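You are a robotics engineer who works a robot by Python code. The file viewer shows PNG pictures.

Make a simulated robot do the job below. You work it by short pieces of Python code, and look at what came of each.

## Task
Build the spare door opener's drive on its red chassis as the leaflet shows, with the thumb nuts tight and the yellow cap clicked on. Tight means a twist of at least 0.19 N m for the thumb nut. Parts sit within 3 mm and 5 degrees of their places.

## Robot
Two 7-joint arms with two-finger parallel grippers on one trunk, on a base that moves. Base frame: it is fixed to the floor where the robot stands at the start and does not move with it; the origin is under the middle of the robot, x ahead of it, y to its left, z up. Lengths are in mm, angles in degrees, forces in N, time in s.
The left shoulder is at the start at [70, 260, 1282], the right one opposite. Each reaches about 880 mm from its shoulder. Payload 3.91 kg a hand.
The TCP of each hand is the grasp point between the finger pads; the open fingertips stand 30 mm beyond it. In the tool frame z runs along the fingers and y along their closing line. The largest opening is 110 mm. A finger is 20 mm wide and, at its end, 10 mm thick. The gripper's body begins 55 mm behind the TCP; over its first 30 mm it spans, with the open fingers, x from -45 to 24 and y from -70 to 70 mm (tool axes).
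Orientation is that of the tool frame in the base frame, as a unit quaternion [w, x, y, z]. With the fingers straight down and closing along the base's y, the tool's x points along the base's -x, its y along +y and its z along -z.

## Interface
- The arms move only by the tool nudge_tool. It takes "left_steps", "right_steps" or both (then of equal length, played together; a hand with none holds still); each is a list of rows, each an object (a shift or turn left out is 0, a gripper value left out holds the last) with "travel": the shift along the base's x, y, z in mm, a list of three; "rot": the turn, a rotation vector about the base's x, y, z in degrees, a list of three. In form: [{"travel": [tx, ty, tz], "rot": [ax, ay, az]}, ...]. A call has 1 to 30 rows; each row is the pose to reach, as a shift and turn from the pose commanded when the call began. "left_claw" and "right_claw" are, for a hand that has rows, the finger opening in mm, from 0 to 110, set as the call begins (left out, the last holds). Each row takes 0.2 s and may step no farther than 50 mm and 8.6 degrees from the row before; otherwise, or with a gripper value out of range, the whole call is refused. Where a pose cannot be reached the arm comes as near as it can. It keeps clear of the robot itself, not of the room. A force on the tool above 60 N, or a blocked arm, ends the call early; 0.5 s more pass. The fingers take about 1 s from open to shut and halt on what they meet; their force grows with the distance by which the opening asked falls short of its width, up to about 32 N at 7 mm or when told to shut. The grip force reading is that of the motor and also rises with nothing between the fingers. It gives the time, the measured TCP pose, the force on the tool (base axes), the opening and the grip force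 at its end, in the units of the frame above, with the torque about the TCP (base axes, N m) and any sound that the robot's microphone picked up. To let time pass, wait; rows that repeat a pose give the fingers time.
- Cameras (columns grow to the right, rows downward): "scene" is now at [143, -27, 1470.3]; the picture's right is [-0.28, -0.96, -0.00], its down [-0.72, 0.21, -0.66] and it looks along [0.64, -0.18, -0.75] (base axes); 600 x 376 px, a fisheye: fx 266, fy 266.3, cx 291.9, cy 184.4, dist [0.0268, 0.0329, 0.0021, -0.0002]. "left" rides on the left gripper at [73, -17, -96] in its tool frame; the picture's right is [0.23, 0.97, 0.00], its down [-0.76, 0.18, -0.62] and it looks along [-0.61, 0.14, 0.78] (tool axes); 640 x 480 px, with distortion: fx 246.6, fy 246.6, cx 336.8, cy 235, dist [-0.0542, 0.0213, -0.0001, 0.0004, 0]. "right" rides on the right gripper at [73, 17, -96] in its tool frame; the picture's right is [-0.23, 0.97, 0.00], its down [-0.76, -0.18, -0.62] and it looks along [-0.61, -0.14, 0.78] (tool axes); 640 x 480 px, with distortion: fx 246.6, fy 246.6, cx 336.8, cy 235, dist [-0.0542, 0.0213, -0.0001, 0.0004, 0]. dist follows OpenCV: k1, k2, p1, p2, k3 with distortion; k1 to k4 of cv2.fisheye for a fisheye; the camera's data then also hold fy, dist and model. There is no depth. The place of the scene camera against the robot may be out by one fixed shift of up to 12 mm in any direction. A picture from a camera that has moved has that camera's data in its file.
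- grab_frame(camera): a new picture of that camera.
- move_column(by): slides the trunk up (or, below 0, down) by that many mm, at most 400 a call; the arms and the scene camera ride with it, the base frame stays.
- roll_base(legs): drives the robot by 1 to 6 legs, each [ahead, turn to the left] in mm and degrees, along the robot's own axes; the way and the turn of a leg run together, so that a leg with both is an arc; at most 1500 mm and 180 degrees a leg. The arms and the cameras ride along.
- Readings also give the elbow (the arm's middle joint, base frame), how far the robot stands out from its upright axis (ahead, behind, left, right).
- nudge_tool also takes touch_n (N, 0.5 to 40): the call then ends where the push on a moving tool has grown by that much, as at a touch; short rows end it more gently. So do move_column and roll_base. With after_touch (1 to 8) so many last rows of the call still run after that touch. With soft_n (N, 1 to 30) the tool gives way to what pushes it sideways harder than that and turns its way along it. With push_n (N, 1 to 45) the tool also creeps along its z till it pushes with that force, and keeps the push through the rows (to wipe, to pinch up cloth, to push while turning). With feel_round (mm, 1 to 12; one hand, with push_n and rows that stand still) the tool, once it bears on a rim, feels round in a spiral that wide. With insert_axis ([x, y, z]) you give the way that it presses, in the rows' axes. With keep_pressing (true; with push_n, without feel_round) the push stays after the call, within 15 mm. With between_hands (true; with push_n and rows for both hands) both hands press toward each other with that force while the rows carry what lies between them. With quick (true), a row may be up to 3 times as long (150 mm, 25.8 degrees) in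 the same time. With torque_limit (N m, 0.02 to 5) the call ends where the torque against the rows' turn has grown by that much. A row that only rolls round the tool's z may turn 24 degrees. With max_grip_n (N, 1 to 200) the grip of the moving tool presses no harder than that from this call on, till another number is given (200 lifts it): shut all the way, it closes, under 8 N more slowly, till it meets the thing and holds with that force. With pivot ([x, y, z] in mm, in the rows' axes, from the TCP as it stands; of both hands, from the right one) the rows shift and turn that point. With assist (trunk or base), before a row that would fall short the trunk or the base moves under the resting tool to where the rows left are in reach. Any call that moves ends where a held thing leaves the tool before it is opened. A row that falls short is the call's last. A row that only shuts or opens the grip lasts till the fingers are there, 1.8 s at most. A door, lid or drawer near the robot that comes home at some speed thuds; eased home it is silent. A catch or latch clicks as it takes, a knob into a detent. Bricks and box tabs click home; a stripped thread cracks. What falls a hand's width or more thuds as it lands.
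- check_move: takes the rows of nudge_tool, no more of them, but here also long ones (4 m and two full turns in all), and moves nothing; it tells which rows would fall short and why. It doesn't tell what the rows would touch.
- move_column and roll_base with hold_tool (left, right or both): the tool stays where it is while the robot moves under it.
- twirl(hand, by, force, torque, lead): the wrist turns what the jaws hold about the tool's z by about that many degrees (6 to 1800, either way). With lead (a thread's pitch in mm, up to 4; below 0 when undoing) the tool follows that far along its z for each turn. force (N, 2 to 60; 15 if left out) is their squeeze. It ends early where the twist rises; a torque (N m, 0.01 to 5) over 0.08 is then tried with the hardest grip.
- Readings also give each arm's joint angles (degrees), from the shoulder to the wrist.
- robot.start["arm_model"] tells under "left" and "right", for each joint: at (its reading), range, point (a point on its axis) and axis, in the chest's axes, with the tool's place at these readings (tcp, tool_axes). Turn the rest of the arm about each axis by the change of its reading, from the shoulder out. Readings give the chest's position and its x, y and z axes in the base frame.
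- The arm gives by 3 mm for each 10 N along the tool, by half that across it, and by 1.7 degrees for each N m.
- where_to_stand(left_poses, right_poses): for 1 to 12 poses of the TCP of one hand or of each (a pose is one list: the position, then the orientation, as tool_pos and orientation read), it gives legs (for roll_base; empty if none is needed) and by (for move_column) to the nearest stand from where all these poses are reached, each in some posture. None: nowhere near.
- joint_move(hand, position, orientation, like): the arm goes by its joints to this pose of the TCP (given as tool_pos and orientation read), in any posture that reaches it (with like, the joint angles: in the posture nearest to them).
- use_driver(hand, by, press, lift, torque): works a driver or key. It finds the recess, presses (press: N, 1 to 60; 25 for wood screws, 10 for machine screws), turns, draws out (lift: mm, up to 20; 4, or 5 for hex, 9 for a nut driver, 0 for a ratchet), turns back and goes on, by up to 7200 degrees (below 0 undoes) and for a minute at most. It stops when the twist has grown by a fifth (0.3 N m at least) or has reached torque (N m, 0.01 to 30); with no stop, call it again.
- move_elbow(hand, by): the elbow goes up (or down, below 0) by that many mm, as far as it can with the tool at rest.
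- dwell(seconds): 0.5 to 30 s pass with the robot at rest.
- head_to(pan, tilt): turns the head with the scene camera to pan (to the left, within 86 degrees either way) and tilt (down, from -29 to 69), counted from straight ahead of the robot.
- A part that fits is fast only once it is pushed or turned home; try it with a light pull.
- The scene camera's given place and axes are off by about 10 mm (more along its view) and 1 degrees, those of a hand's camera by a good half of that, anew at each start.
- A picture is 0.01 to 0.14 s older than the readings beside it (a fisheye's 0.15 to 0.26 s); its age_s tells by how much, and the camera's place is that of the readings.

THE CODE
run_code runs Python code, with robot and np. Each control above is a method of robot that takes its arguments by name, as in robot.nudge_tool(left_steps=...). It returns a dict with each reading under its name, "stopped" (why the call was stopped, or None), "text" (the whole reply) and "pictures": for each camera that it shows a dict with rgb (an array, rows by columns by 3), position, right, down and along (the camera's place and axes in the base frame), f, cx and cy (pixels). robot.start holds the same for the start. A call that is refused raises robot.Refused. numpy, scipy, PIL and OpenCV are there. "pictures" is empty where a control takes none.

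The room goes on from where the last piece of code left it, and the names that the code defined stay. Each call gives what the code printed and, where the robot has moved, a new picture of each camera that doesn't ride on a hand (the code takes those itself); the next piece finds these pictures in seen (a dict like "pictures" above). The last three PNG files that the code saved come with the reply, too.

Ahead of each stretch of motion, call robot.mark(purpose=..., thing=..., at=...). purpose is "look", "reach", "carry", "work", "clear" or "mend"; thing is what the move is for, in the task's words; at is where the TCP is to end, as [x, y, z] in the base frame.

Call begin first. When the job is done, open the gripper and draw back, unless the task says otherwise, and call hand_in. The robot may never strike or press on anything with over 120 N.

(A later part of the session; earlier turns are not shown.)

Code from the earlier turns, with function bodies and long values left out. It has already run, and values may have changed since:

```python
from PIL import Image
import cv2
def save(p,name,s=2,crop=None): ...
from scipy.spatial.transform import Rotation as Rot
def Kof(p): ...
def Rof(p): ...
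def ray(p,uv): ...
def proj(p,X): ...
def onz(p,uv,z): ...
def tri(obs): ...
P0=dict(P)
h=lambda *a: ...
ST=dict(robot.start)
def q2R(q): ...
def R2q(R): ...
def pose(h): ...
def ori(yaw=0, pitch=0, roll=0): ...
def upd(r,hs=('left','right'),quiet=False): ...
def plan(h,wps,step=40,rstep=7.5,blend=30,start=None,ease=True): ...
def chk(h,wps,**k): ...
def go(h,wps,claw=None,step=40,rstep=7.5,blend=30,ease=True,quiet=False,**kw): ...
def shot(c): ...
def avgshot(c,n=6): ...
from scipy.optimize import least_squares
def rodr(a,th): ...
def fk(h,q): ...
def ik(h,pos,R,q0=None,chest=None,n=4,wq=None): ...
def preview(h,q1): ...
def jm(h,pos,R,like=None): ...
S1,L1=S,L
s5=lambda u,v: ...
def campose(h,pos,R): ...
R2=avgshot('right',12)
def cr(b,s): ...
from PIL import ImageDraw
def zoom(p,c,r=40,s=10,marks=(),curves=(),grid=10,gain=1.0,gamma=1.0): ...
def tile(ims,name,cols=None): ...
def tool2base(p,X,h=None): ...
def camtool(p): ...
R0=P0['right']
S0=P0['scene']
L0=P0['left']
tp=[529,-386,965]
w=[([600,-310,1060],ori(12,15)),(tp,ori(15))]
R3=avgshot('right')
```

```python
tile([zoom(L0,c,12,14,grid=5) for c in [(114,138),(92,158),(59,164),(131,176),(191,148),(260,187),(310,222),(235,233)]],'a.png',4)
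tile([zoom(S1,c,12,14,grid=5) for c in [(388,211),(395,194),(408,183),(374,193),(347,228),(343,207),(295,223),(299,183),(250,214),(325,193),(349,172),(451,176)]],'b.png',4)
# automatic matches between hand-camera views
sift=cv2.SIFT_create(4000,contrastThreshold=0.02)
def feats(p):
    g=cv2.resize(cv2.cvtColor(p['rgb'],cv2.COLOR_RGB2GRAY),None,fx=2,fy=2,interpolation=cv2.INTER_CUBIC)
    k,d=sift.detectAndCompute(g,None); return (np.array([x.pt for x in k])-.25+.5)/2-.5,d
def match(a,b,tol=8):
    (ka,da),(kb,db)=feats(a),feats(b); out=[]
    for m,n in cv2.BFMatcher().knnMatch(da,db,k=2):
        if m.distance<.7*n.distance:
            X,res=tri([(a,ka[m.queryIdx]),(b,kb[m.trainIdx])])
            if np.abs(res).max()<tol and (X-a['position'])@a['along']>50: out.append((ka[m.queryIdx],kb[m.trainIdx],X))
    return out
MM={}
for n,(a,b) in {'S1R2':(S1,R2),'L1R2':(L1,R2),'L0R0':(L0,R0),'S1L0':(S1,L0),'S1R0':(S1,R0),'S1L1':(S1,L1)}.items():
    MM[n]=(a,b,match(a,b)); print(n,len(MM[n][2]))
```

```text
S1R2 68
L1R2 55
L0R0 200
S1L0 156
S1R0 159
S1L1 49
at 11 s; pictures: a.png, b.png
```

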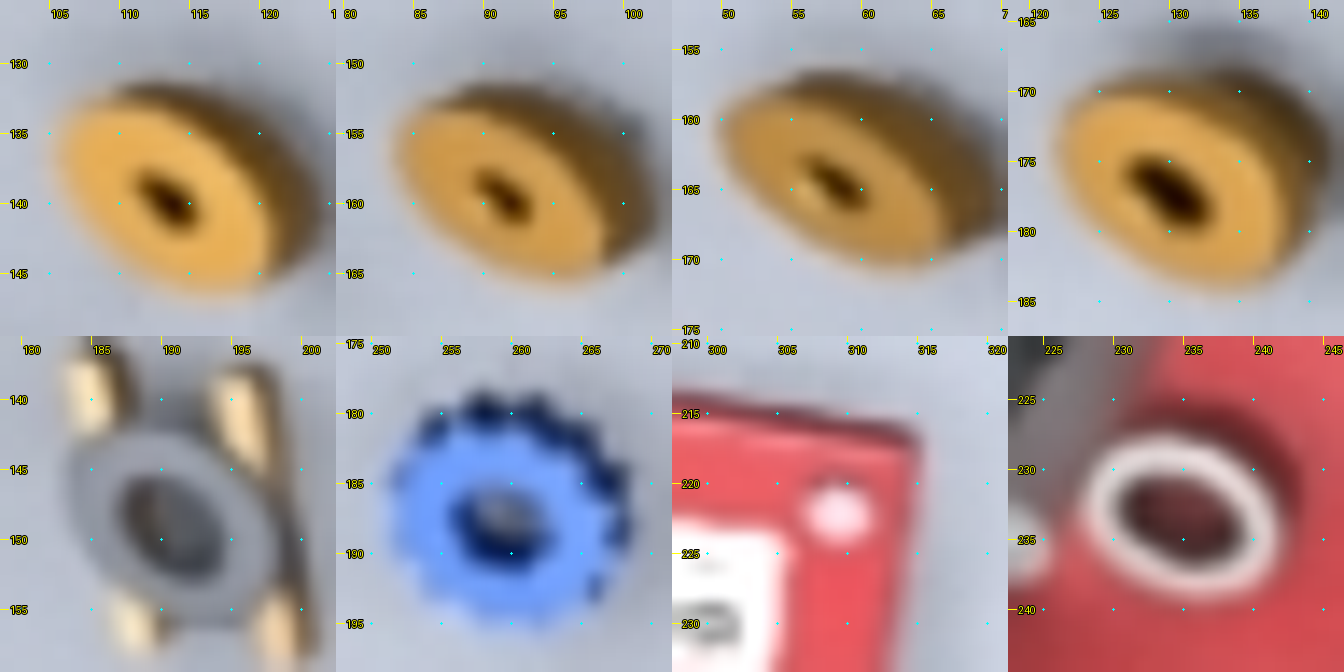

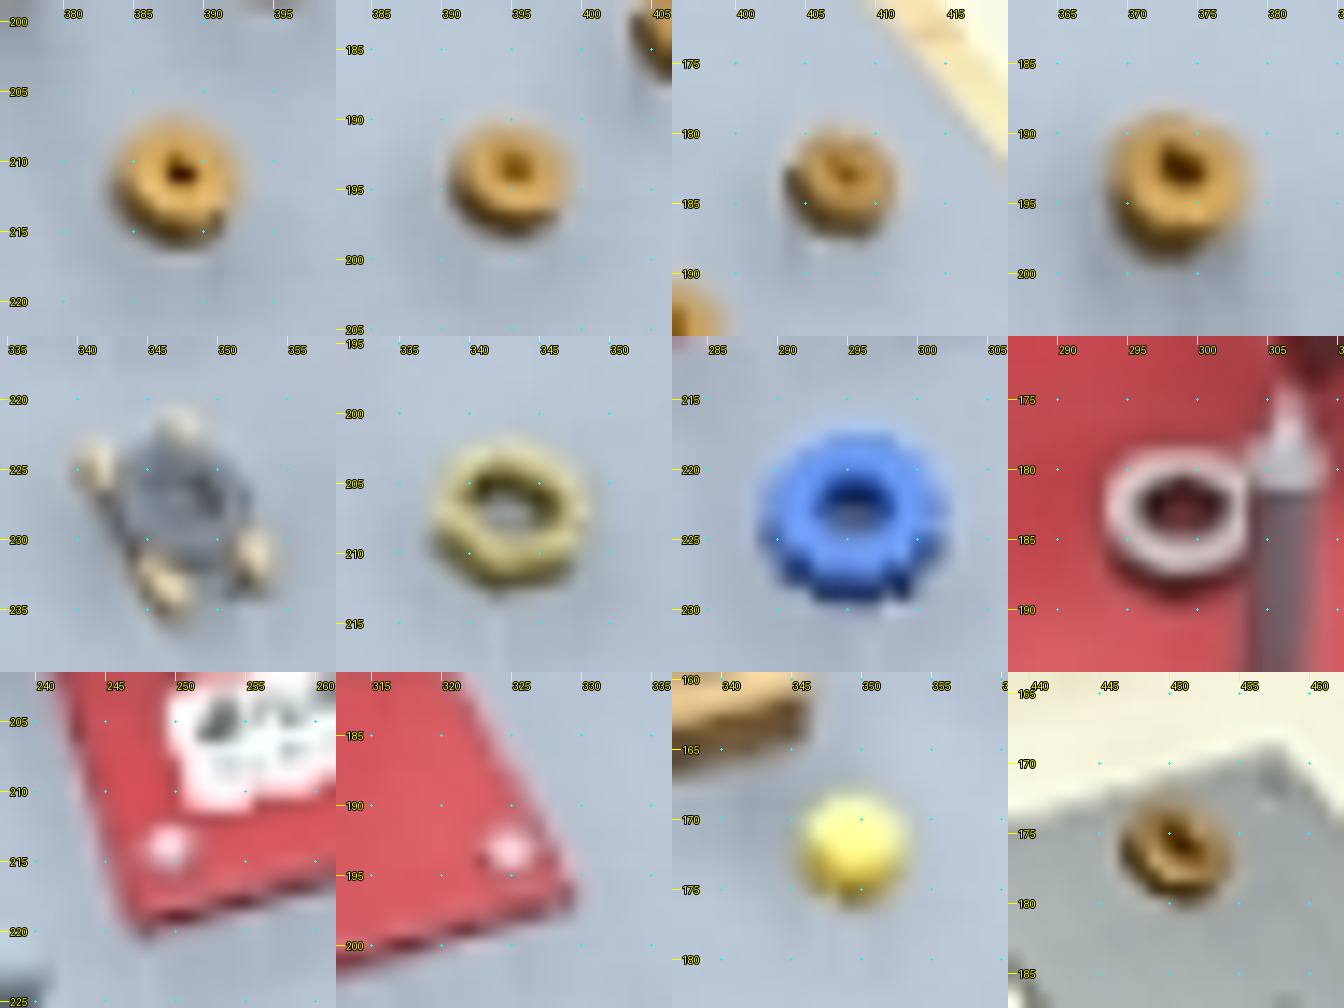

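```python
V={'R0':R0,'R2':R2,'R3':R3,'L0':L0,'L1':L1,'S1':S1}
OBS={
'nutA':{'R3':(315.1,67.8),'R0':(405.2,171.7),'L1':(214.3,142.9),'L0':(113.3,139.9),'S1':(387.2,210.7)},
'nutB':{'R3':(244.5,143.6),'R0':(379.5,200.3),'L0':(91.2,159.6),'S1':(394.6,193.4)},
'nutC':{'R3':(170.2,173.8),'R0':(348.3,217.2),'L0':(57.8,164.9),'S1':(407.6,182.8)},
'bush':{'R3':(335.0,173.0),'R0':(415.8,203.1),'L1':(246.7,157.3),'L0':(129.8,177.2),'S1':(373.8,192.5)},
'washer':{'R3':(528.6,57.0),'R0':(481.5,149.5),'L1':(230.7,112.2),'L0':(190.7,149.2),'S1':(347.6,227.2)},
'hex':{'R3':(468.4,157.0),'L1':(262.7,134.7),'S1':(343.0,206.5)},
'cap':{'R3':(359.1,263.6),'R0':(430.1,238.4),'L1':(294.2,169.5),'S1':(349,171.2)},
'scrL':{'R0':(602.3,179.6),'L1':(391.1,82.3),'L0':(309.3,222.3),'S1':(249.4,213.8)},
'scrR':{'R3':(478.5,220.6),'S1':(324.8,193.3)},
'boss':{'R3':(520.9,266.6),'L1':(339.3,149.9),'L0':(234.9,233.3),'S1':(299,182.7)},
'blue':{'R0':(549.4,162.8),'L1':(299.1,95.3),'L0':(259.4,188.2),'S1':(295.5,222.7)},
'postF':{'R3':(607.3,285.0),'R0':(536.3,223.7),'L1':(310.4,173.3)},
'studF':{'R3':(629.0,304.2),'R0':(542.1,229.3)},
'pbush':{'R0':(263.7,226.4),'S1':(450.2,175.7)},
}
FING={'right':[((243.0,210.7),1,-1,110),((256.1,234.6),-1,-1,110),((434.6,169),1,1,110),((434.6,198.5),-1,1,110),((294.4,199),1,-1,44.2),((305.2,225),-1,-1,44.2),((373.5,181.8),1,1,44.2)]}
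NOM={'right':(np.array([73,17,-96.]),camtool(R0)[1]),'left':(np.array([73,-17,-96.]),camtool(L0)[1])}
CAL=dict(NOM)
def nray(p,uv):
    return np.atleast_2d(ray(p,uv))@Rof(p)
def rawtool(p):
    # mean of the tool reading and the tool pose implied by the camera's data
    if 'raw' not in p:
        if p['cam']=='scene': p['raw']=(np.array(p['position'],float),Rot.from_matrix(Rof(p)))
        else:
            c,Rc=NOM[p['cam']]; R1=Rot.from_matrix(Rof(p))*Rc.inv(); t0,R0_=p['poses'][p['cam']]
            Rm=Rot.concatenate([R1,R0_]).mean(); p['raw']=((p['position']-Rm.apply(c)+t0)/2,Rm)
    return p['raw']
def setcam(p,pos,R):
    M=R.as_matrix(); p['position']=np.array(pos); p['right'],p['down'],p['along']=M[:,0],M[:,1],M[:,2]
def fix(p):
    t,R=rawtool(p); p['tool']=(t,R); c,Rc=CAL[p['cam']]; setcam(p,t+R.apply(c),R*Rc); return p
SAMEZ=[('nutA','nutB'),('nutA','nutC'),('scrL','scrR')]
PT={}
def BA(verbose=True,useM=True):
    names=list(V); [rawtool(V[n]) for n in names]
    rays={k:[(names.index(n),nray(V[n],uv)[0]) for n,uv in o.items()] for k,o in OBS.items()}
    pairs=[]
    if useM:
      for k,(a,b,m) in MM.items():
        pairs.append((names.index([n for n in names if V[n] is a][0]),names.index([n for n in names if V[n] is b][0]),nray(a,[x[0] for x in m]),nray(b,[x[1] for x in m])))
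    fr={h_:[(nray(P0[h_],f[0])[0],)+f[1:] for f in FING[h_]] for h_ in FING}
    def unpack(x):
        cal={h_:(NOM[h_][0]+x[i:i+3],NOM[h_][1]*Rot.from_rotvec(x[i+3:i+6],degrees=True)) for h_,i in(('right',0),('left',6))}
        cams=[];tools=[]
        for j,n in enumerate(names):
            d=x[14+6*j:20+6*j]; t,R=V[n]['raw']; t=t+d[:3]; R=Rot.from_rotvec(d[3:],degrees=True)*R; tools.append((t,R))
            if V[n]['cam']!='scene': c,Rc=cal[V[n]['cam']]; t,R=t+R.apply(c),R*Rc
            cams.append((t,R.as_matrix()))
        return cal,cams,tools
    def f(x,out=False):
        cal,cams,_=unpack(x); r=[x[0:3]/4,x[3:6]/.6,x[6:9]/4,x[9:12]/.6,[x[12]/2,x[13]/.7]]; pts={};rs={}
        for j,n in enumerate(names):
            d=x[14+6*j:20+6*j]; sc=V[n]['cam']=='scene'; lo=V[n].get('loose',1); r+=[d[:3]/(10 if sc else .5*lo),d[3:]/(1 if sc else .1*lo)]
        for k,o in rays.items():
            X=None
            for it in range(2):
                A=np.zeros((3,3));b=np.zeros(3)
                for j,d in o:
                    D=cams[j][1]@d; M=(np.eye(3)-np.outer(D,D))/(1 if X is None else ((X-cams[j][0])**2).sum()); A+=M;b+=M@cams[j][0]
                X=np.linalg.solve(A,b)
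            pts[k]=X; rs[k]=[]
            for j,d in o:
                c=(X-cams[j][0])@cams[j][1]; e=(c/np.linalg.norm(c)-d)*250; r.append(e/.25); rs[k].append((names[j],round(float(np.linalg.norm(e)),2)))
        for a,b in SAMEZ: r.append([(pts[a][2]-pts[b][2])/.4])
        for i,j,da,db in pairs:
            Da=da@cams[i][1].T;Db=db@cams[j][1].T;B=cams[j][0]-cams[i][0];B=B/np.linalg.norm(B)
            na=np.cross(B,Da);nb=np.cross(B,Db); e=(na*Db).sum(1)/np.sqrt((na**2).sum(1)+(nb**2).sum(1))*250/.35
            r.append(np.sign(e)*np.sqrt(np.log1p(e*e)))
        rs['fing']=[]
        for h_ in fr:
          for d,sx,sy,w in fr[h_]:
            c=cal[h_][1].inv().apply(np.array([sx*(10+x[12]),sy*w/2,30+x[13]])-cal[h_][0]); e=(c/np.linalg.norm(c)-d)*250; r.append(e/.6); rs['fing'].append(round(float(np.linalg.norm(e)),2))
        return (pts,rs) if out else np.concatenate(r)
    s=least_squares(f,np.zeros(14+6*len(names)),max_nfev=40,diff_step=None,x_scale=1.0); cal,cams,tools=unpack(s.x); pts,rs=f(s.x,True)
    CAL.update(cal); PT.update(pts)
    for n,c,t in zip(names,cams,tools): setcam(V[n],c[0],Rot.from_matrix(c[1])); V[n]['tool']=t
    if verbose:
        sd=np.sqrt(np.diag(np.linalg.inv(s.jac.T@s.jac)))
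        print('cal',s.x[:14],'\nsd',sd[:14])
        for j,n in enumerate(names): print(n,s.x[14+6*j:20+6*j])
        for k in pts: print(k,pts[k],rs[k])
        print(rs['fing'])
BA()
```

```text
cal [ 0.15 -0.2   4.04 -0.27 -0.05  0.28 -1.52 -1.36 -3.85 -0.21 -0.05  0.33 -0.67 -0.31] 
sd [0.36 0.35 0.65 0.13 0.11 0.09 1.03 1.02 1.03 0.12 0.11 0.1  0.16 0.59]
R0 [-0.09  0.26 -0.07  0.05  0.02  0.05]
R2 [ 0.06  0.01 -0.21  0.02 -0.03  0.01]
R3 [-0.1  -0.38  0.35 -0.1  -0.02  0.01]
L0 [ 0.21 -0.02  0.07 -0.04 -0.09  0.02]
L1 [-0.07  0.11 -0.13  0.1   0.01  0.01]
S1 [-0.49  8.01 -8.11 -0.06  0.36 -0.75]
nutA [ 467.22 -403.06  870.7 ] [('R3', 0.13), ('R0', 0.11), ('L1', 0.06), ('L0', 0.12), ('S1', 0.68)]
nutB [ 516.55 -457.16  871.25] [('R3', 0.13), ('R0', 0.12), ('L0', 0.13), ('S1', 0.3)]
nutC [ 543.2  -525.27  869.4 ] [('R3', 0.04), ('R0', 0.0), ('L0', 0.06), ('S1', 0.19)]
bush [ 534.89 -388.64  878.83] [('R3', 0.19), ('R0', 0.12), ('L1', 0.28), ('L0', 0.2), ('S1', 0.21)]
washer [ 456.39 -268.12  868.34] [('R3', 0.11), ('R0', 0.15), ('L1', 0.15), ('L0', 0.06), ('S1', 0.54)]
hex [ 521.92 -284.    869.49] [('R3', 0.03), ('L1', 0.12), ('S1', 0.12)]
cap [ 640.51 -359.92  871.32] [('R3', 0.35), ('R0', 0.55), ('L1', 0.23), ('S1', 0.56)]
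scrL [571.76 -28.83 869.36] [('R0', 0.37), ('L1', 0.09), ('L0', 0.18), ('S1', 0.22)]
scrR [ 581.98 -252.27  869.64] [('R3', 0.06), ('S1', 0.19)]
boss [ 633.13 -189.48  878.83] [('R3', 0.11), ('L1', 0.12), ('L0', 0.11), ('S1', 0.3)]
blue [ 510.23 -140.74  869.09] [('R0', 0.08), ('L1', 0.12), ('L0', 0.21), ('S1', 0.18)]
postF [ 582.53 -192.01  945.8 ] [('R3', 0.02), ('R0', 0.05), ('L1', 0.01)]
studF [ 583.   -191.59  961.54] [('R3', 0.05), ('R0', 0.12)]
pbush [ 526.46 -708.73  865.51] [('R0', 0.01), ('S1', 0.01)]
[0.49, 0.15, 0.23, 0.66, 0.95, 0.48, 0.74]
at 11 s; pictures: none, as the robot has not moved
```

```python
def circ(c,r,n=48,z=None,a0=0):
    a=np.linspace(0,2*np.pi,n+1)+np.radians(a0); return np.c_[c[0]+r*np.cos(a),c[1]+r*np.sin(a),np.full(n+1,c[2] if z is None else z)]
def show(p,curves,r=30,s=10,c=None,**k):
    cs=[proj(p,x) for x in curves]; return zoom(p,cs[0].mean(0) if c is None else c,r,s,curves=cs,**k)
b=PT['bush'];o=PT['boss']
cb=[circ(b,14),circ(b,5),circ(b,14,z=b[2]-6),circ(b,9.5,z=858.7)]
co=[circ(o,15),circ(o,10),circ(o,15,z=866)]
n_=PT['nutC']; cn=[circ(n_,12.5),circ(n_,12.5,z=858.5)]
tile([show(R3,cb,24),show(L1,cb,12,20),show(R3,cn,24),show(R3,co,24),show(L1,co,12,20),show(R0,cb,12,20)],'a.png',3)
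def ontool(p,uv,axis,val):
    c,Rc=CAL[p['cam']]; d=Rc.apply(nray(p,uv)); X=c+d*((val-c[axis])/d[:,axis])[:,None]; return X[0] if len(X)==1 else X
print(ontool(R3,[h(*x) for x in [(790,370),(803,410),(825,411),(842,460),(866,505),(888,553),(902,556),(907,570)]],0,9.3))
print(ontool(R3,[h(*x) for x in [(557,412),(543,462),(522,472),(505,520),(470,612),(450,618)]],0,9.3))
print(ontool(R3,[h(*x) for x in [(288,662),(1098,545),(1243,703)]],0,24))
```

```text
[[  9.3   32.51  22.09]
 [  9.3   31.84   2.96]
 [  9.3   36.27   0.9 ]
 [  9.3   35.32 -16.64]
 [  9.3   36.   -29.65]
 [  9.3   36.09 -40.71]
 [  9.3   37.88 -41.71]
 [  9.3   37.66 -44.44]]
[[  9.3  -31.74  25.97]
 [  9.3  -30.86   2.78]
 [  9.3  -35.79   0.33]
 [  9.3  -35.55 -16.21]
 [  9.3  -35.79 -39.63]
 [  9.3  -39.56 -40.33]]
[[ 24.   -51.01 -55.88]
 [ 24.    53.21 -56.1 ]
 [ 24.    53.11 -73.45]]
at 11 s; pictures: a.png
```

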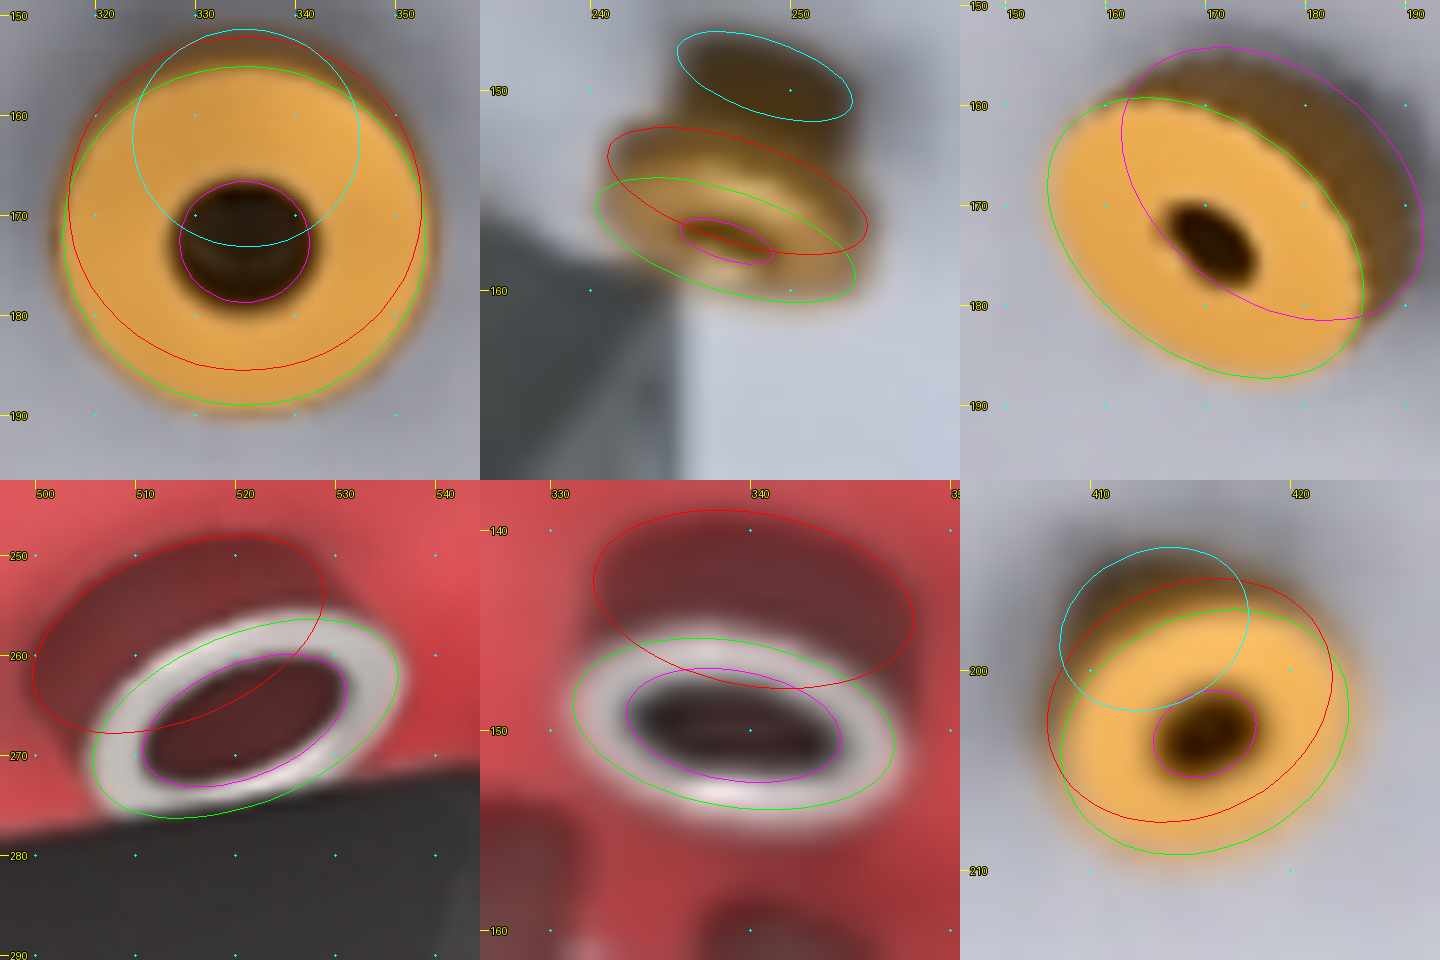

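```python
robot.mark(purpose='reach',thing='bronze bush',at=[534.9,-388.6,902])
go('right',[([534.9,-388.6,935],ori(15)),([534.9,-388.6,902],ori(15))],step=25)
R4=fix(avgshot('right',4)); print(R4['tool'][0])
cb=[circ(b,15),circ(b,6.2)]
tile([show(R4,cb,(70,45),10)],'a.png'); save(R4,'b.png',2,(0,0,640,400))
```

```text
t 12.5 stopped: None
  right [534.9, -387.5, 900.8] [-0.002, -0.131, 0.991, -0.002] F [0.3, -0.7, 0.4] T [0.0, -0.01, -0.01] w 44.4 0.1 J [90.8, 44.2, -117.3, 87.6, -63.5, 1.6, 118.5]
   | right joints allow a turn about the tool's z of: [60.0, -300.0]
[ 534.65 -388.14  901.46]
at 13 s; pictures: scene, a.png, b.png
```

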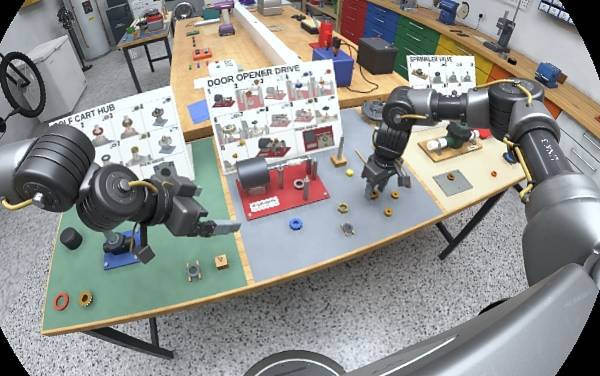

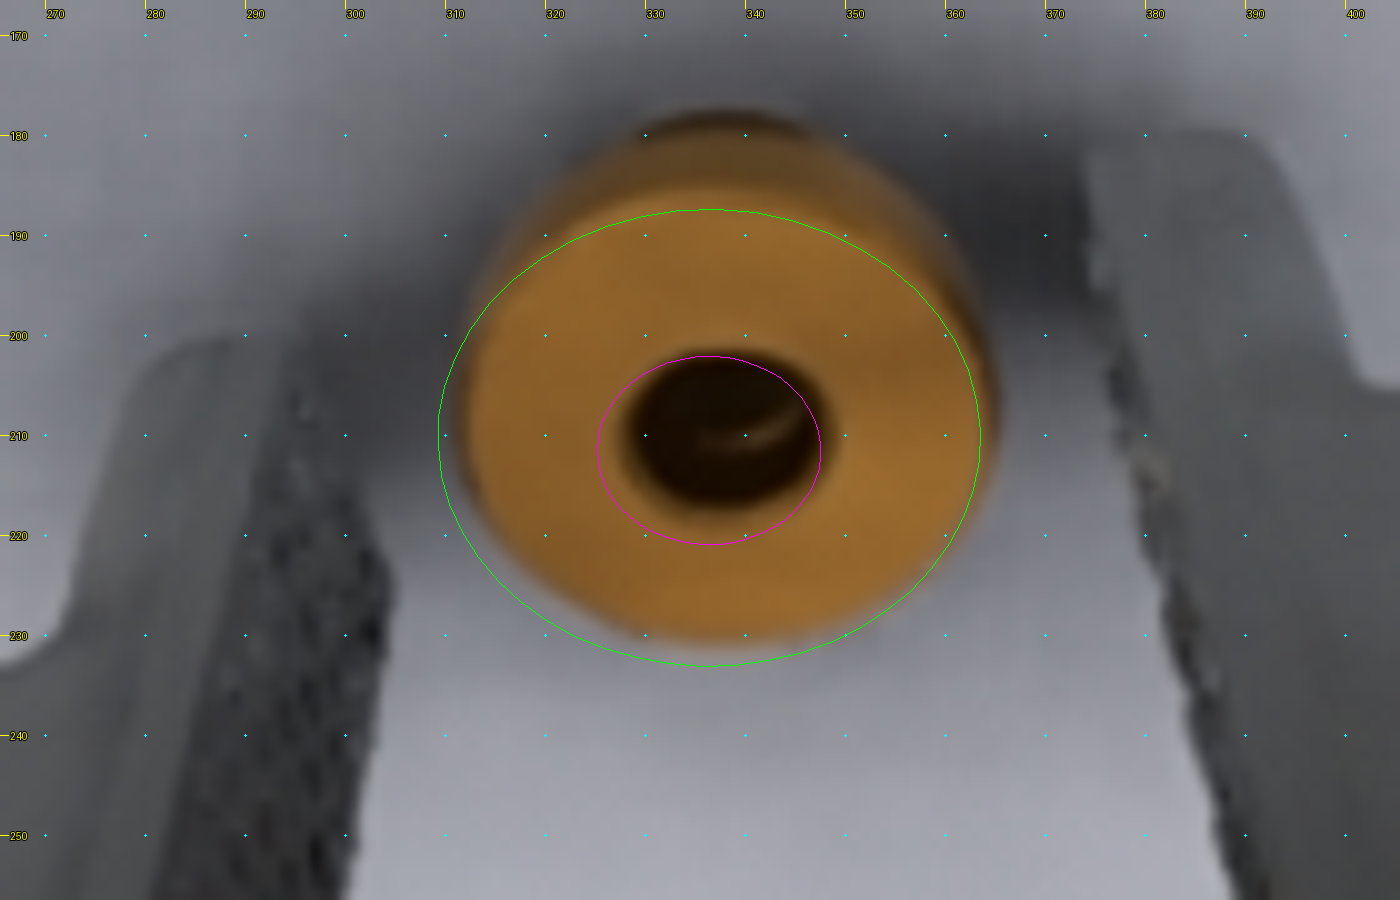

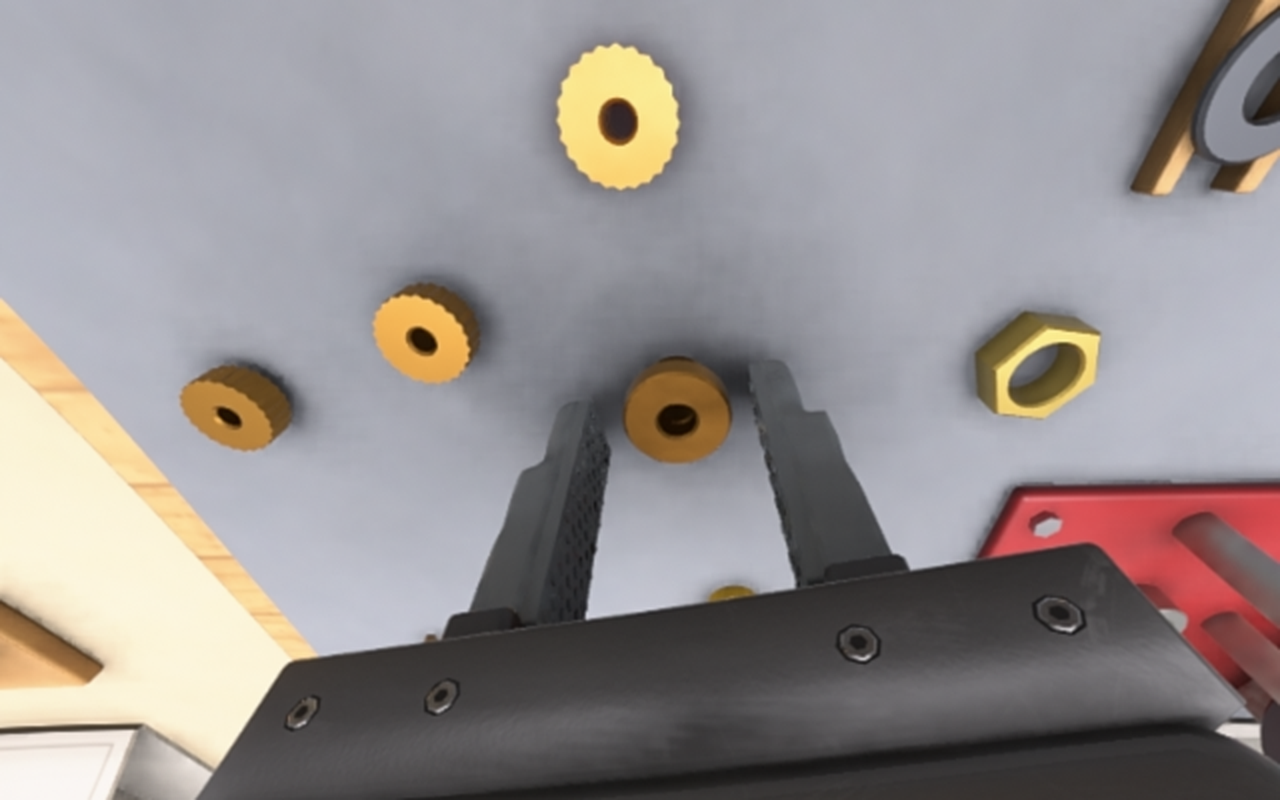

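```python
from scipy.ndimage import map_coordinates, gaussian_filter, gaussian_filter1d
def samp(p,X):
    uv=proj(p,X.reshape(-1,3)); im=p['rgb'].astype(float)
    return np.stack([map_coordinates(im[:,:,k],[uv[:,1],uv[:,0]],order=3,mode='nearest') for k in range(3)],-1).reshape(X.shape[:-1]+(3,))
def fitc(p,c,r,win=1.5,arcs=None,fixr=False):
    c=np.array(c,float)
    a=np.radians(np.arange(0,360,5.) if arcs is None else np.concatenate([np.arange(x,y,4.) for x,y in arcs])); n=np.c_[np.cos(a),np.sin(a),0*a]
    for w in (win,win*.6,min(.8,win*.6)):
        t=np.linspace(-w,w,41); I=samp(p,c+n[:,None]*(r+t)[None,:,None]); g=np.linalg.norm(np.gradient(I,axis=1),axis=2); k=g.argmax(1); wt=np.sqrt(g.max(1)/g.max())*((k>0)&(k<40))
        E=c+n*(r+t[k])[:,None]
        s=least_squares(lambda x:wt*(np.hypot(E[:,0]-x[0],E[:,1]-x[1])-(r if fixr else x[2])),[c[0],c[1],r],loss='cauchy',f_scale=.15)
        c[:2]=s.x[:2]; r=r if fixr else s.x[2]
    return c,r
def top(p,c,half=25,s=12,curves=(),gamma=1.,gain=1.,g=5):
    # rectified view on the plane z=c[2]; up = +x, left = +y
    n=int(2*half*s); t=half-(np.arange(n)+.5)/s; X=np.stack(np.broadcast_arrays(c[0]+t[:,None],c[1]+t[None,:],c[2]),-1)
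    uv=proj(p,X.reshape(-1,3)).reshape(n,n,2).astype(np.float32)
    I=cv2.remap(p['rgb'],uv[...,0],uv[...,1],cv2.INTER_CUBIC)
    im=Image.fromarray((np.clip((I/255.)**gamma*gain,0,1)*255).astype(np.uint8)); d=ImageDraw.Draw(im)
    T=lambda q:((half-(q[1]-c[1]))*s,(half-(q[0]-c[0]))*s)
    xs=range(int(np.ceil((c[0]-half)/g))*g,int(c[0]+half)+1,g); ys=range(int(np.ceil((c[1]-half)/g))*g,int(c[1]+half)+1,g)
    for x in xs:
        d.text((2,T((x,0))[1]-5),str(x),fill='yellow',stroke_width=1,stroke_fill='black')
        for y in ys: u,v=T((x,y)); d.ellipse([u-1,v-1,u+1,v+1],fill='cyan')
    for y in ys: d.text((T((0,y))[0]-12,2),str(y),fill='yellow',stroke_width=1,stroke_fill='black')
    for i,cv in enumerate(curves):
        cv=np.array(cv,float); o=p['position']; q=o+(cv-o)*((c[2]-o[2])/(cv[:,2]-o[2]))[:,None]
        d.line([T(u) for u in q],fill=['lime','magenta','red','cyan','yellow'][i%5])
    return im
def intool(p,X): t,R=p['tool']; return R.inv().apply(np.array(X)-t)
def grip(h,w,**k):
    return upd(robot.nudge_tool(**{h+'_steps':[{'travel':[0,0,0]}],h+'_claw':w},**k),(h,))
tile([zoom(R4,c,20,8) for c in [(309,60),(211,170),(113,208),(522,187),(523,262)]],'c.png',5)
grip('right',0,max_grip_n=25)
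R5=fix(avgshot('right',4)); c,r=fitc(R5,b,14.7); print(intool(R5,c),r)
if 25<ST['right_grip_width']<32:
    robot.mark(purpose='carry',thing='bronze bush',at=[633,-189.5,910])
    go('right',[([545,-365,1030],ori(15)),([633,-225,1035],ori(15)),([633,-189.5,1020],ori(15)),([633,-189.5,985],ori(15))],blend=50)
    R6=fix(avgshot('right',4)); save(R6,'a.png',2,(0,0,640,400))
```

```text
t 13.7 stopped: None
  right [535.0, -387.6, 900.5] [-0.002, -0.131, 0.991, -0.002] F [-0.5, 0.2, 0.6] T [-0.01, 0.0, 0.01] w 28.3 24.2 J [90.7, 44.1, -117.3, 87.5, -63.6, 1.6, 118.5]
   | right joints allow a turn about the tool's z of: [60.0, -300.0]
[ 1.   -0.23 22.33] 14.966356081966113
t 16.3 stopped: None
  right [634.7, -189.4, 982.5] [0.001, -0.132, 0.991, -0.001] F [-0.3, 0.6, 0.0] T [0.0, 0.01, -0.02] w 28.3 24.4 J [98.3, 12.9, -119.1, 66.2, -67.9, 18.1, 129.7]
   | right joints allow a turn about the tool's z of: [50.0, -320.0]
at 16 s; pictures: scene, c.png, a.png
```

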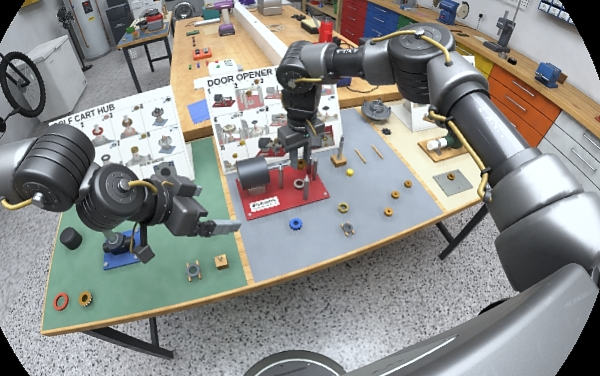

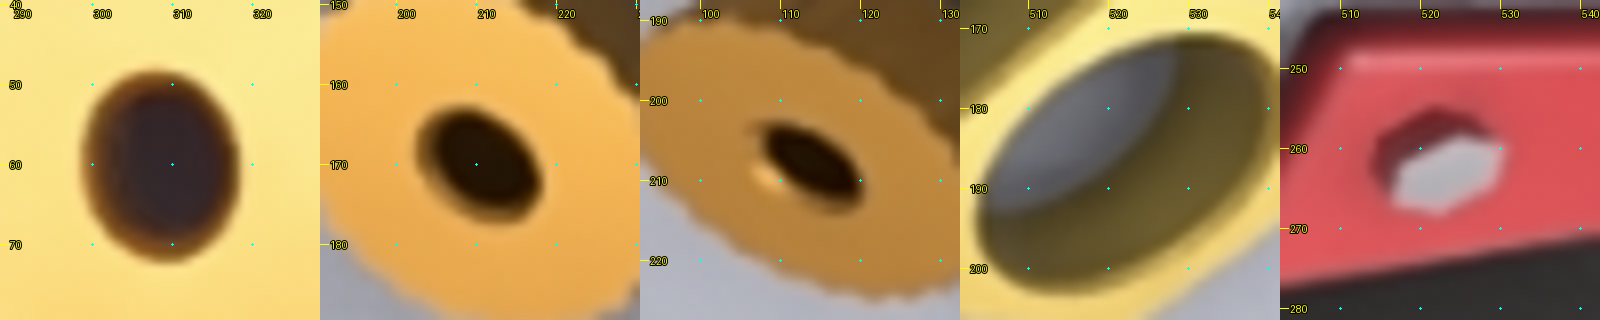

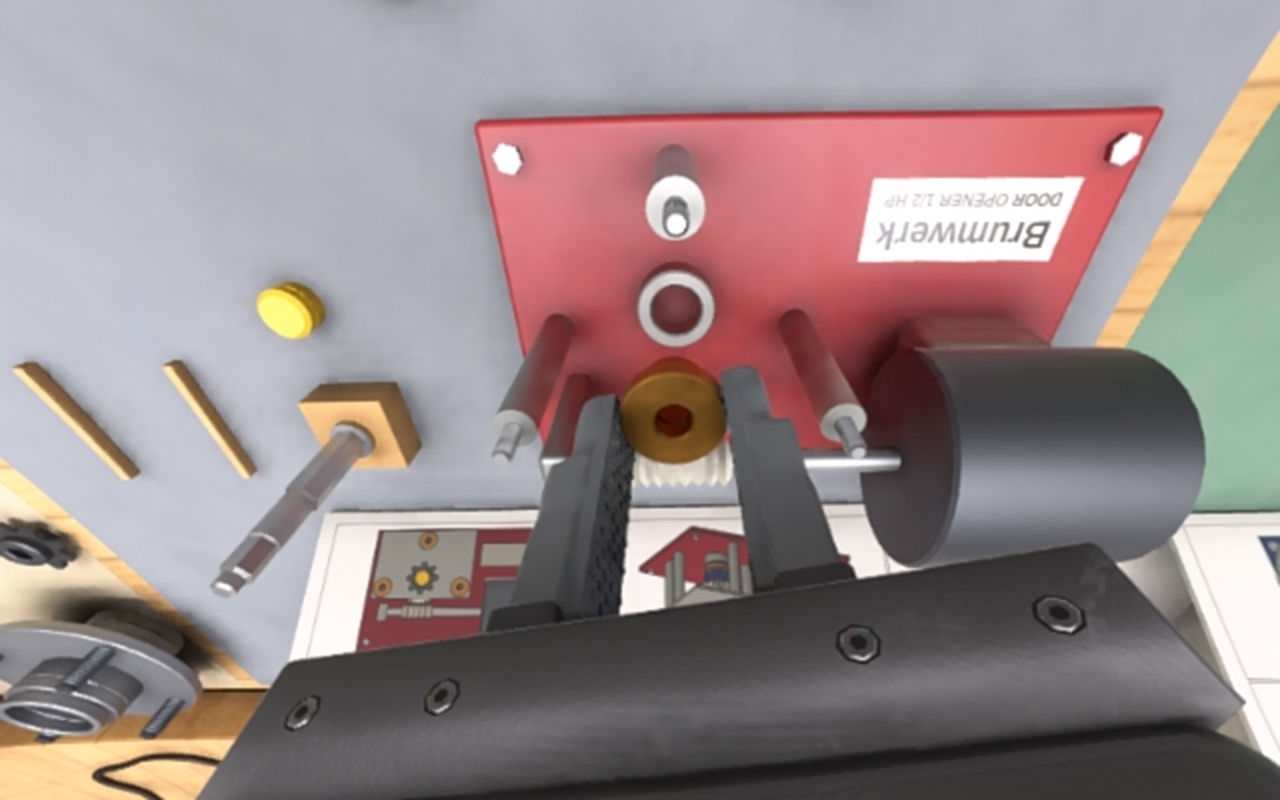

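```python
R6=fix(avgshot('right',8)); print(R6['tool'][0])
tile([zoom(R6,c,24,8) for c in [(253,79),(562,74),(338,105),(338,153),(255,221),(423,219),(143,156),(12,271)]],'a.png',4)
tile([zoom(R6,(160,245),60,10)],'b.png')
print(fitc(R6,o,16),fitc(R6,o,10.5))
L2=fix(avgshot('left',6)); tile([zoom(L2,(330,190),60,8)],'c.png')
```

```text
[ 634.06 -190.02  983.57]
(array([ 633.41, -189.51,  878.83]), np.float64(15.442081941948402)) (array([ 633.17, -189.49,  878.83]), np.float64(10.67246923020717))
at 16 s; pictures: a.png, b.png, c.png
```

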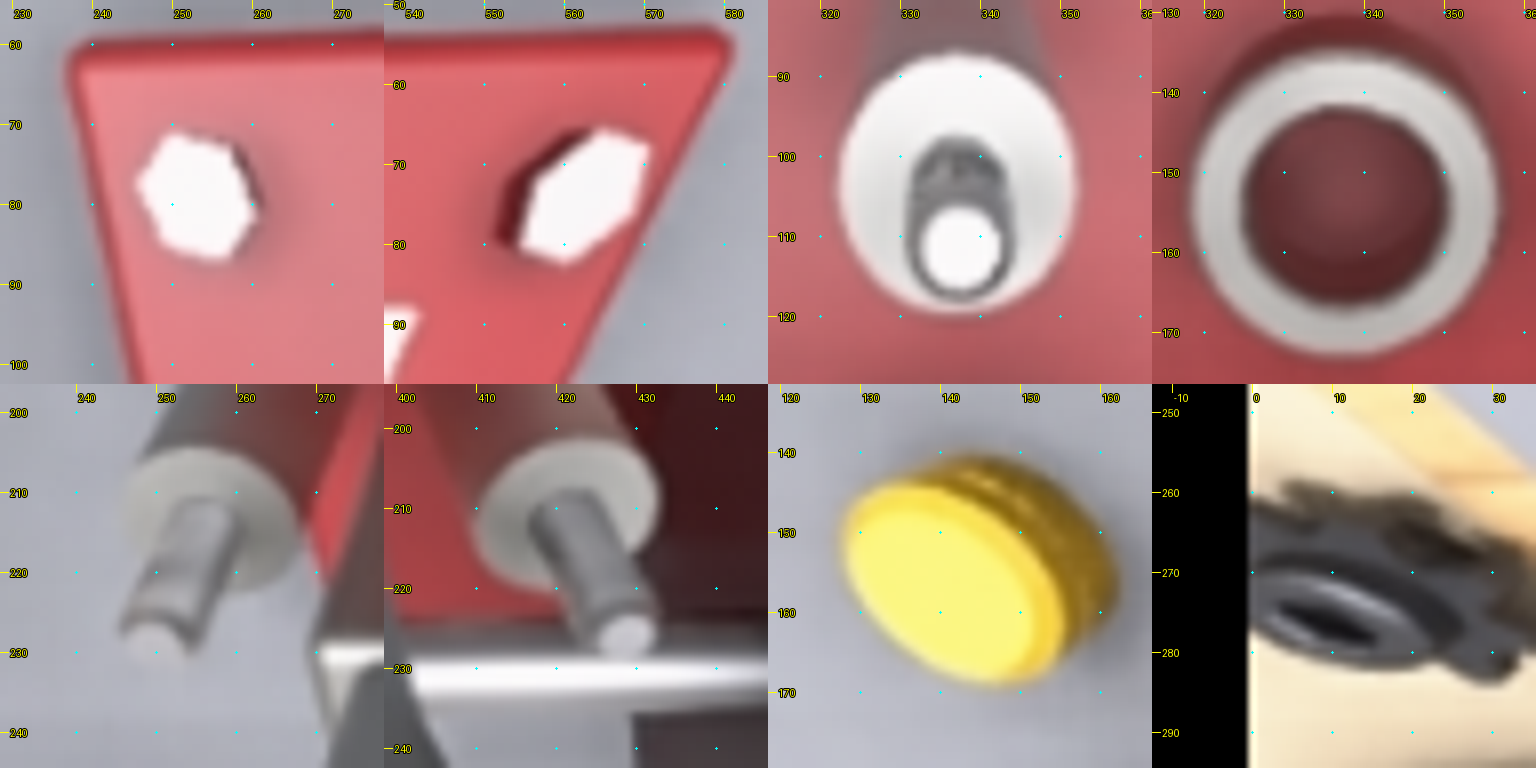

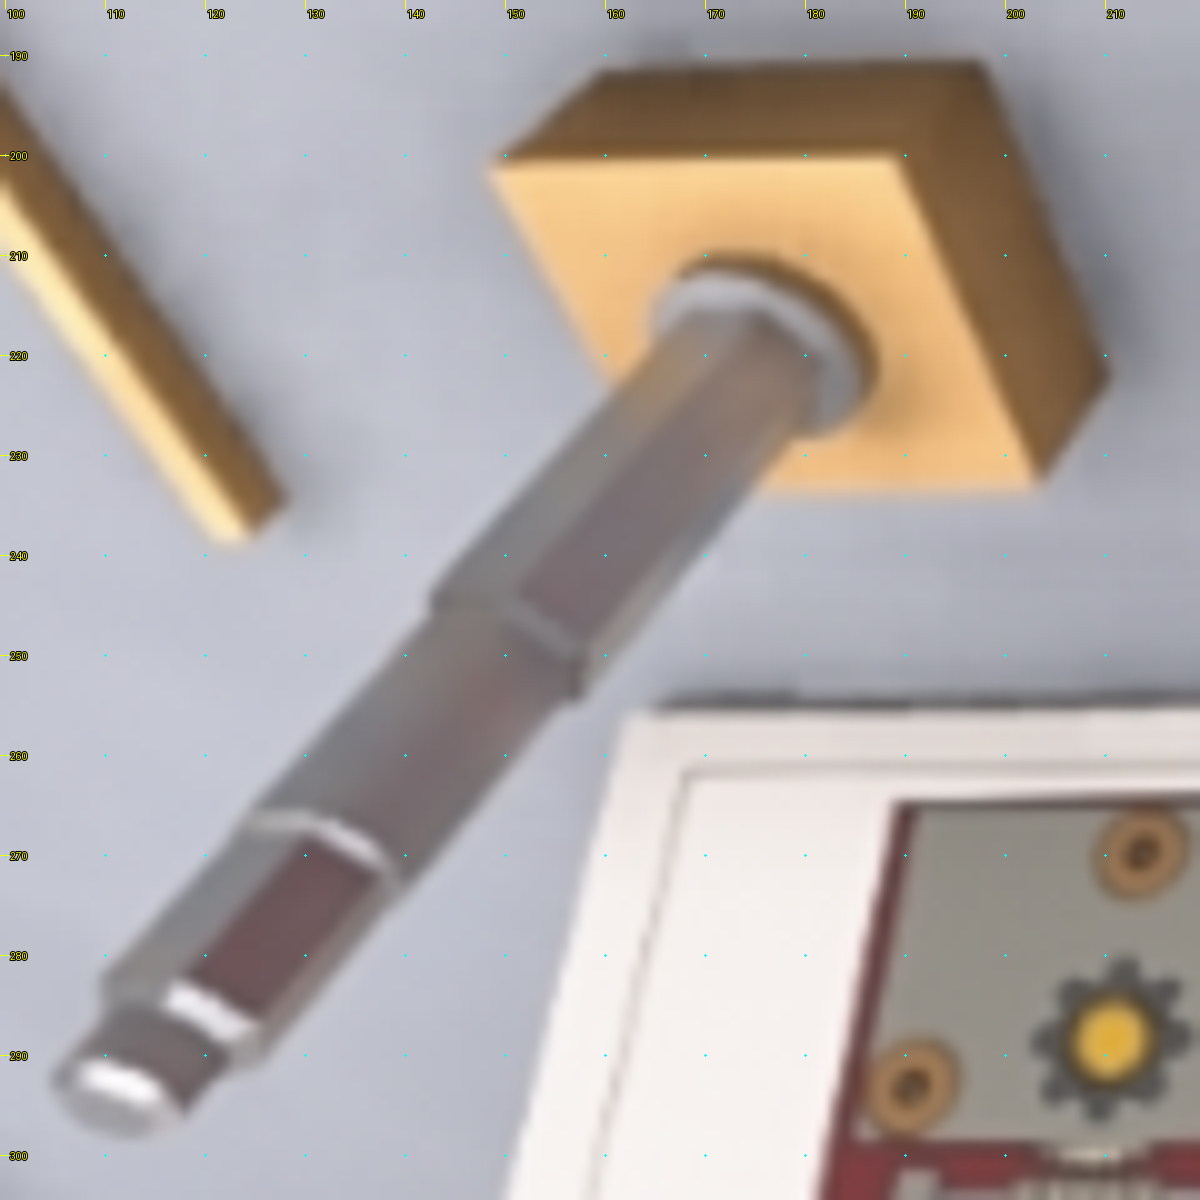

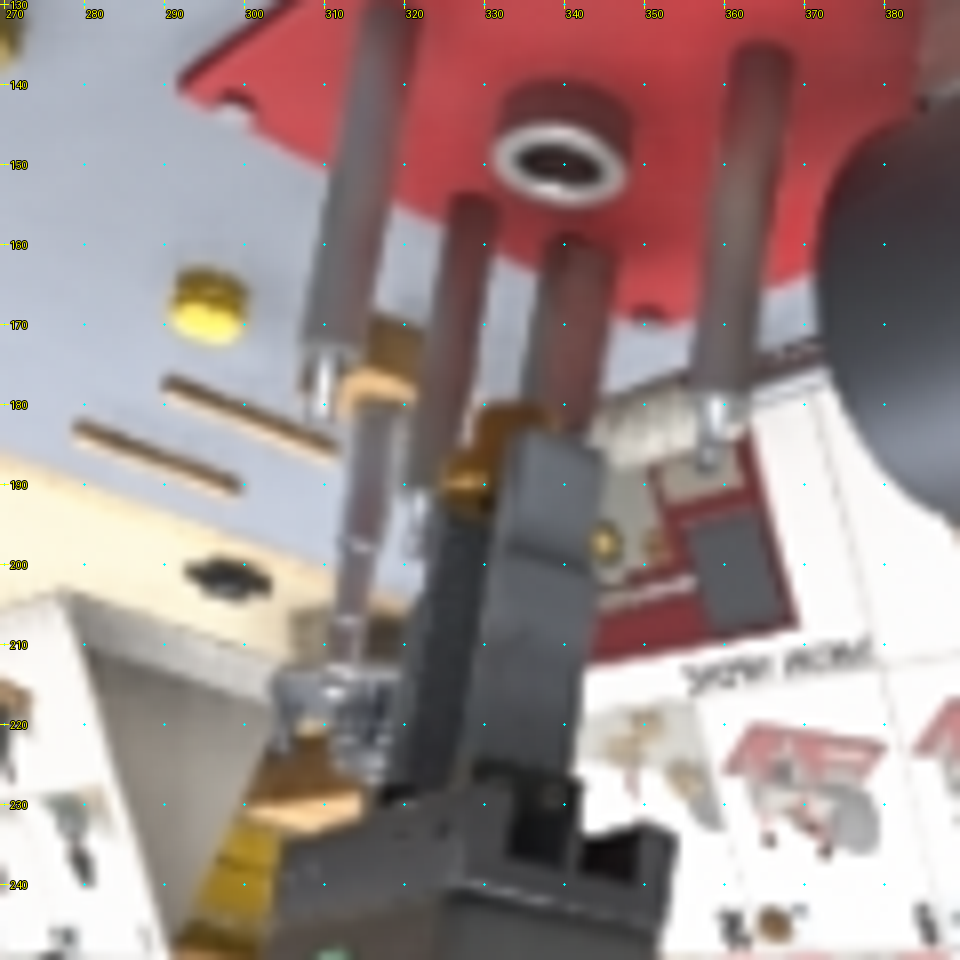

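```python
def add(n,p,d):
    V[n]=p
    for k,uv in d.items(): OBS.setdefault(k,{})[n]=tuple(uv)
def cuv(p,k,r,**kw): return proj(p,fitc(p,PT[k],r,**kw)[0])
add('R4',R4,{'nutA':cuv(R4,'nutA',4.2),'nutB':(210.2,170.3),'nutC':(113.0,208.4),'hex':cuv(R4,'hex',11),'scrR':(523.4,263.2),'bush':(337.9,210.2)})
OBS['hex']['R3']=tuple(cuv(R3,'hex',11)); OBS['washer']['R3']=tuple(cuv(R3,'washer',8.5)); OBS['boss']['R3']=tuple(cuv(R3,'boss',10.5))
print(fitc(R3,PT['hex'],11),fitc(R3,PT['washer'],8.5),fitc(R3,PT['washer'],17),OBS['hex'],OBS['washer'],OBS['nutA'])
add('R6',R6,{'scrR':(253,79.2),'scrL':(562.5,74.1),'boss':cuv(R6,'boss',10.6),'postF':(337.1,103.8),'studF':(337.5,111.5),'cap':(141.4,156.4),'postR':(257,213.7),'studR':(250.3,229),'postL':(421.2,210.8),'studL':(428.7,226),'blkA':(148.3,201.3),'blkB':(189,200.1),'shtip':(111.3,295)})
OBS['postL'].update({'R0':(558.5,243.1),'L1':(359.6,180.2)});OBS['studL'].update({'R0':(564.4,248.3),'L1':(357.7,188)})
OBS['postR'].update({'L1':(322.2,191.8)});OBS['studR'].update({'L1':(320.9,199)})
OBS['shtip'].update({'L1':(311.6,217),'R2':(640-1478/2.5-.5,340-785/2.5-.5)})
OBS['blkA']['R0']=(425.6,250.5);OBS['blkB']['R0']=(444,247)
del OBS['blkA'],OBS['blkB']
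SAMEZ+=[('postF','postL'),('postF','postR'),('studF','studL'),('studF','studR')]
BA()
tile([zoom(R2,(48,24),24,16)],'a.png')
```

```text
(array([ 522.22, -283.89,  869.49]), np.float64(10.174991082432244)) (array([ 456.58, -268.06,  868.34]), np.float64(7.199745348840242)) (array([ 455.7 , -268.31,  868.34]), np.float64(17.51611230030324)) {'R3': (np.float64(468.3761257034239), np.float64(157.39954820946338)), 'L1': (262.7, 134.7), 'S1': (343.0, 206.5), 'R4': (np.float64(522.6042536173455), np.float64(187.76226814850884))} {'R3': (np.float64(528.4868731682368), np.float64(57.23013842280267)), 'R0': (481.5, 149.5), 'L1': (230.7, 112.2), 'L0': (190.7, 149.2), 'S1': (347.6, 227.2)} {'R3': (315.1, 67.8), 'R0': (405.2, 171.7), 'L1': (214.3, 142.9), 'L0': (113.3, 139.9), 'S1': (387.2, 210.7), 'R4': (np.float64(308.6085727433311), np.float64(60.59622562817816))}
cal [ 0.12 -0.32  3.57 -0.17 -0.02  0.37 -2.69 -1.37 -4.32 -0.04 -0.02  0.34 -0.66 -0.44] 
sd [0.33 0.27 0.6  0.11 0.08 0.08 0.93 0.89 0.89 0.1  0.1  0.1  0.16 0.57]
R0 [-0.13  0.27  0.11  0.02  0.06  0.06]
R2 [ 0.14  0.08 -0.8   0.04 -0.   -0.  ]
R3 [-0.4  -0.06  0.12 -0.06  0.01  0.04]
L0 [ 0.22  0.01  0.12  0.   -0.12 -0.03]
L1 [-0.08  0.07 -0.15  0.1   0.07  0.02]
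S1 [ 1.13  7.96 -7.41 -0.02  0.51 -0.79]
R4 [ 0.74 -0.33 -0.3  -0.02 -0.04  0.03]
R6 [-0.48 -0.06  0.93  0.03 -0.02 -0.07]
nutA [ 466.57 -402.53  870.73] [('R3', 0.18), ('R0', 0.2), ('L1', 0.11), ('L0', 0.12), ('S1', 0.69), ('R4', 0.14)]
nutB [ 515.98 -456.82  871.12] [('R3', 0.07), ('R0', 0.07), ('L0', 0.13), ('S1', 0.34), ('R4', 0.05)]
nutC [ 542.22 -524.66  869.92] [('R3', 0.25), ('R0', 0.2), ('L0', 0.14), ('S1', 0.29), ('R4', 0.25)]
bush [ 534.49 -388.22  878.69] [('R3', 0.11), ('R0', 0.14), ('L1', 0.33), ('L0', 0.23), ('S1', 0.24), ('R4', 0.08)]
washer [ 455.94 -267.61  868.7 ] [('R3', 0.15), ('R0', 0.06), ('L1', 0.19), ('L0', 0.08), ('S1', 0.56)]
hex [ 521.65 -283.41  869.82] [('R3', 0.04), ('L1', 0.1), ('S1', 0.23), ('R4', 0.07)]
cap [ 640.01 -359.62  871.2 ] [('R3', 0.26), ('R0', 0.51), ('L1', 0.28), ('S1', 0.56), ('R6', 0.17)]
scrL [571.07 -28.62 869.96] [('R0', 0.35), ('L1', 0.03), ('L0', 0.12), ('S1', 0.22), ('R6', 0.05)]
scrR [ 581.28 -252.11  870.03] [('R3', 0.17), ('S1', 0.22), ('R4', 0.12), ('R6', 0.11)]
boss [ 632.85 -189.34  878.83] [('R3', 0.14), ('L1', 0.12), ('L0', 0.21), ('S1', 0.25), ('R6', 0.1)]
blue [ 509.75 -140.44  869.48] [('R0', 0.07), ('L1', 0.11), ('L0', 0.19), ('S1', 0.18)]
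postF [ 582.34 -191.59  946.01] [('R3', 0.07), ('R0', 0.03), ('L1', 0.18), ('R6', 0.07)]
studF [ 582.48 -191.5   961.98] [('R3', 0.05), ('R0', 0.13), ('R6', 0.05)]
pbush [ 526.2  -709.07  864.34] [('R0', 0.01), ('S1', 0.02)]
postR [ 646.52 -240.55  946.93] [('R6', 0.0), ('L1', 0.0)]
studR [ 647.01 -240.79  962.19] [('R6', 0.09), ('L1', 0.28)]
postL [ 642.47 -136.33  946.  ] [('R6', 0.32), ('R0', 0.16), ('L1', 0.72)]
studL [ 642.55 -136.19  961.5 ] [('R6', 0.19), ('R0', 0.05), ('L1', 0.53)]
shtip [ 702.59 -349.22  970.84] [('R6', 0.3), ('L1', 0.78), ('R2', 0.19)]
[0.27, 0.12, 0.2, 0.62, 1.03, 0.49, 0.79]
at 16 s; pictures: a.png
```

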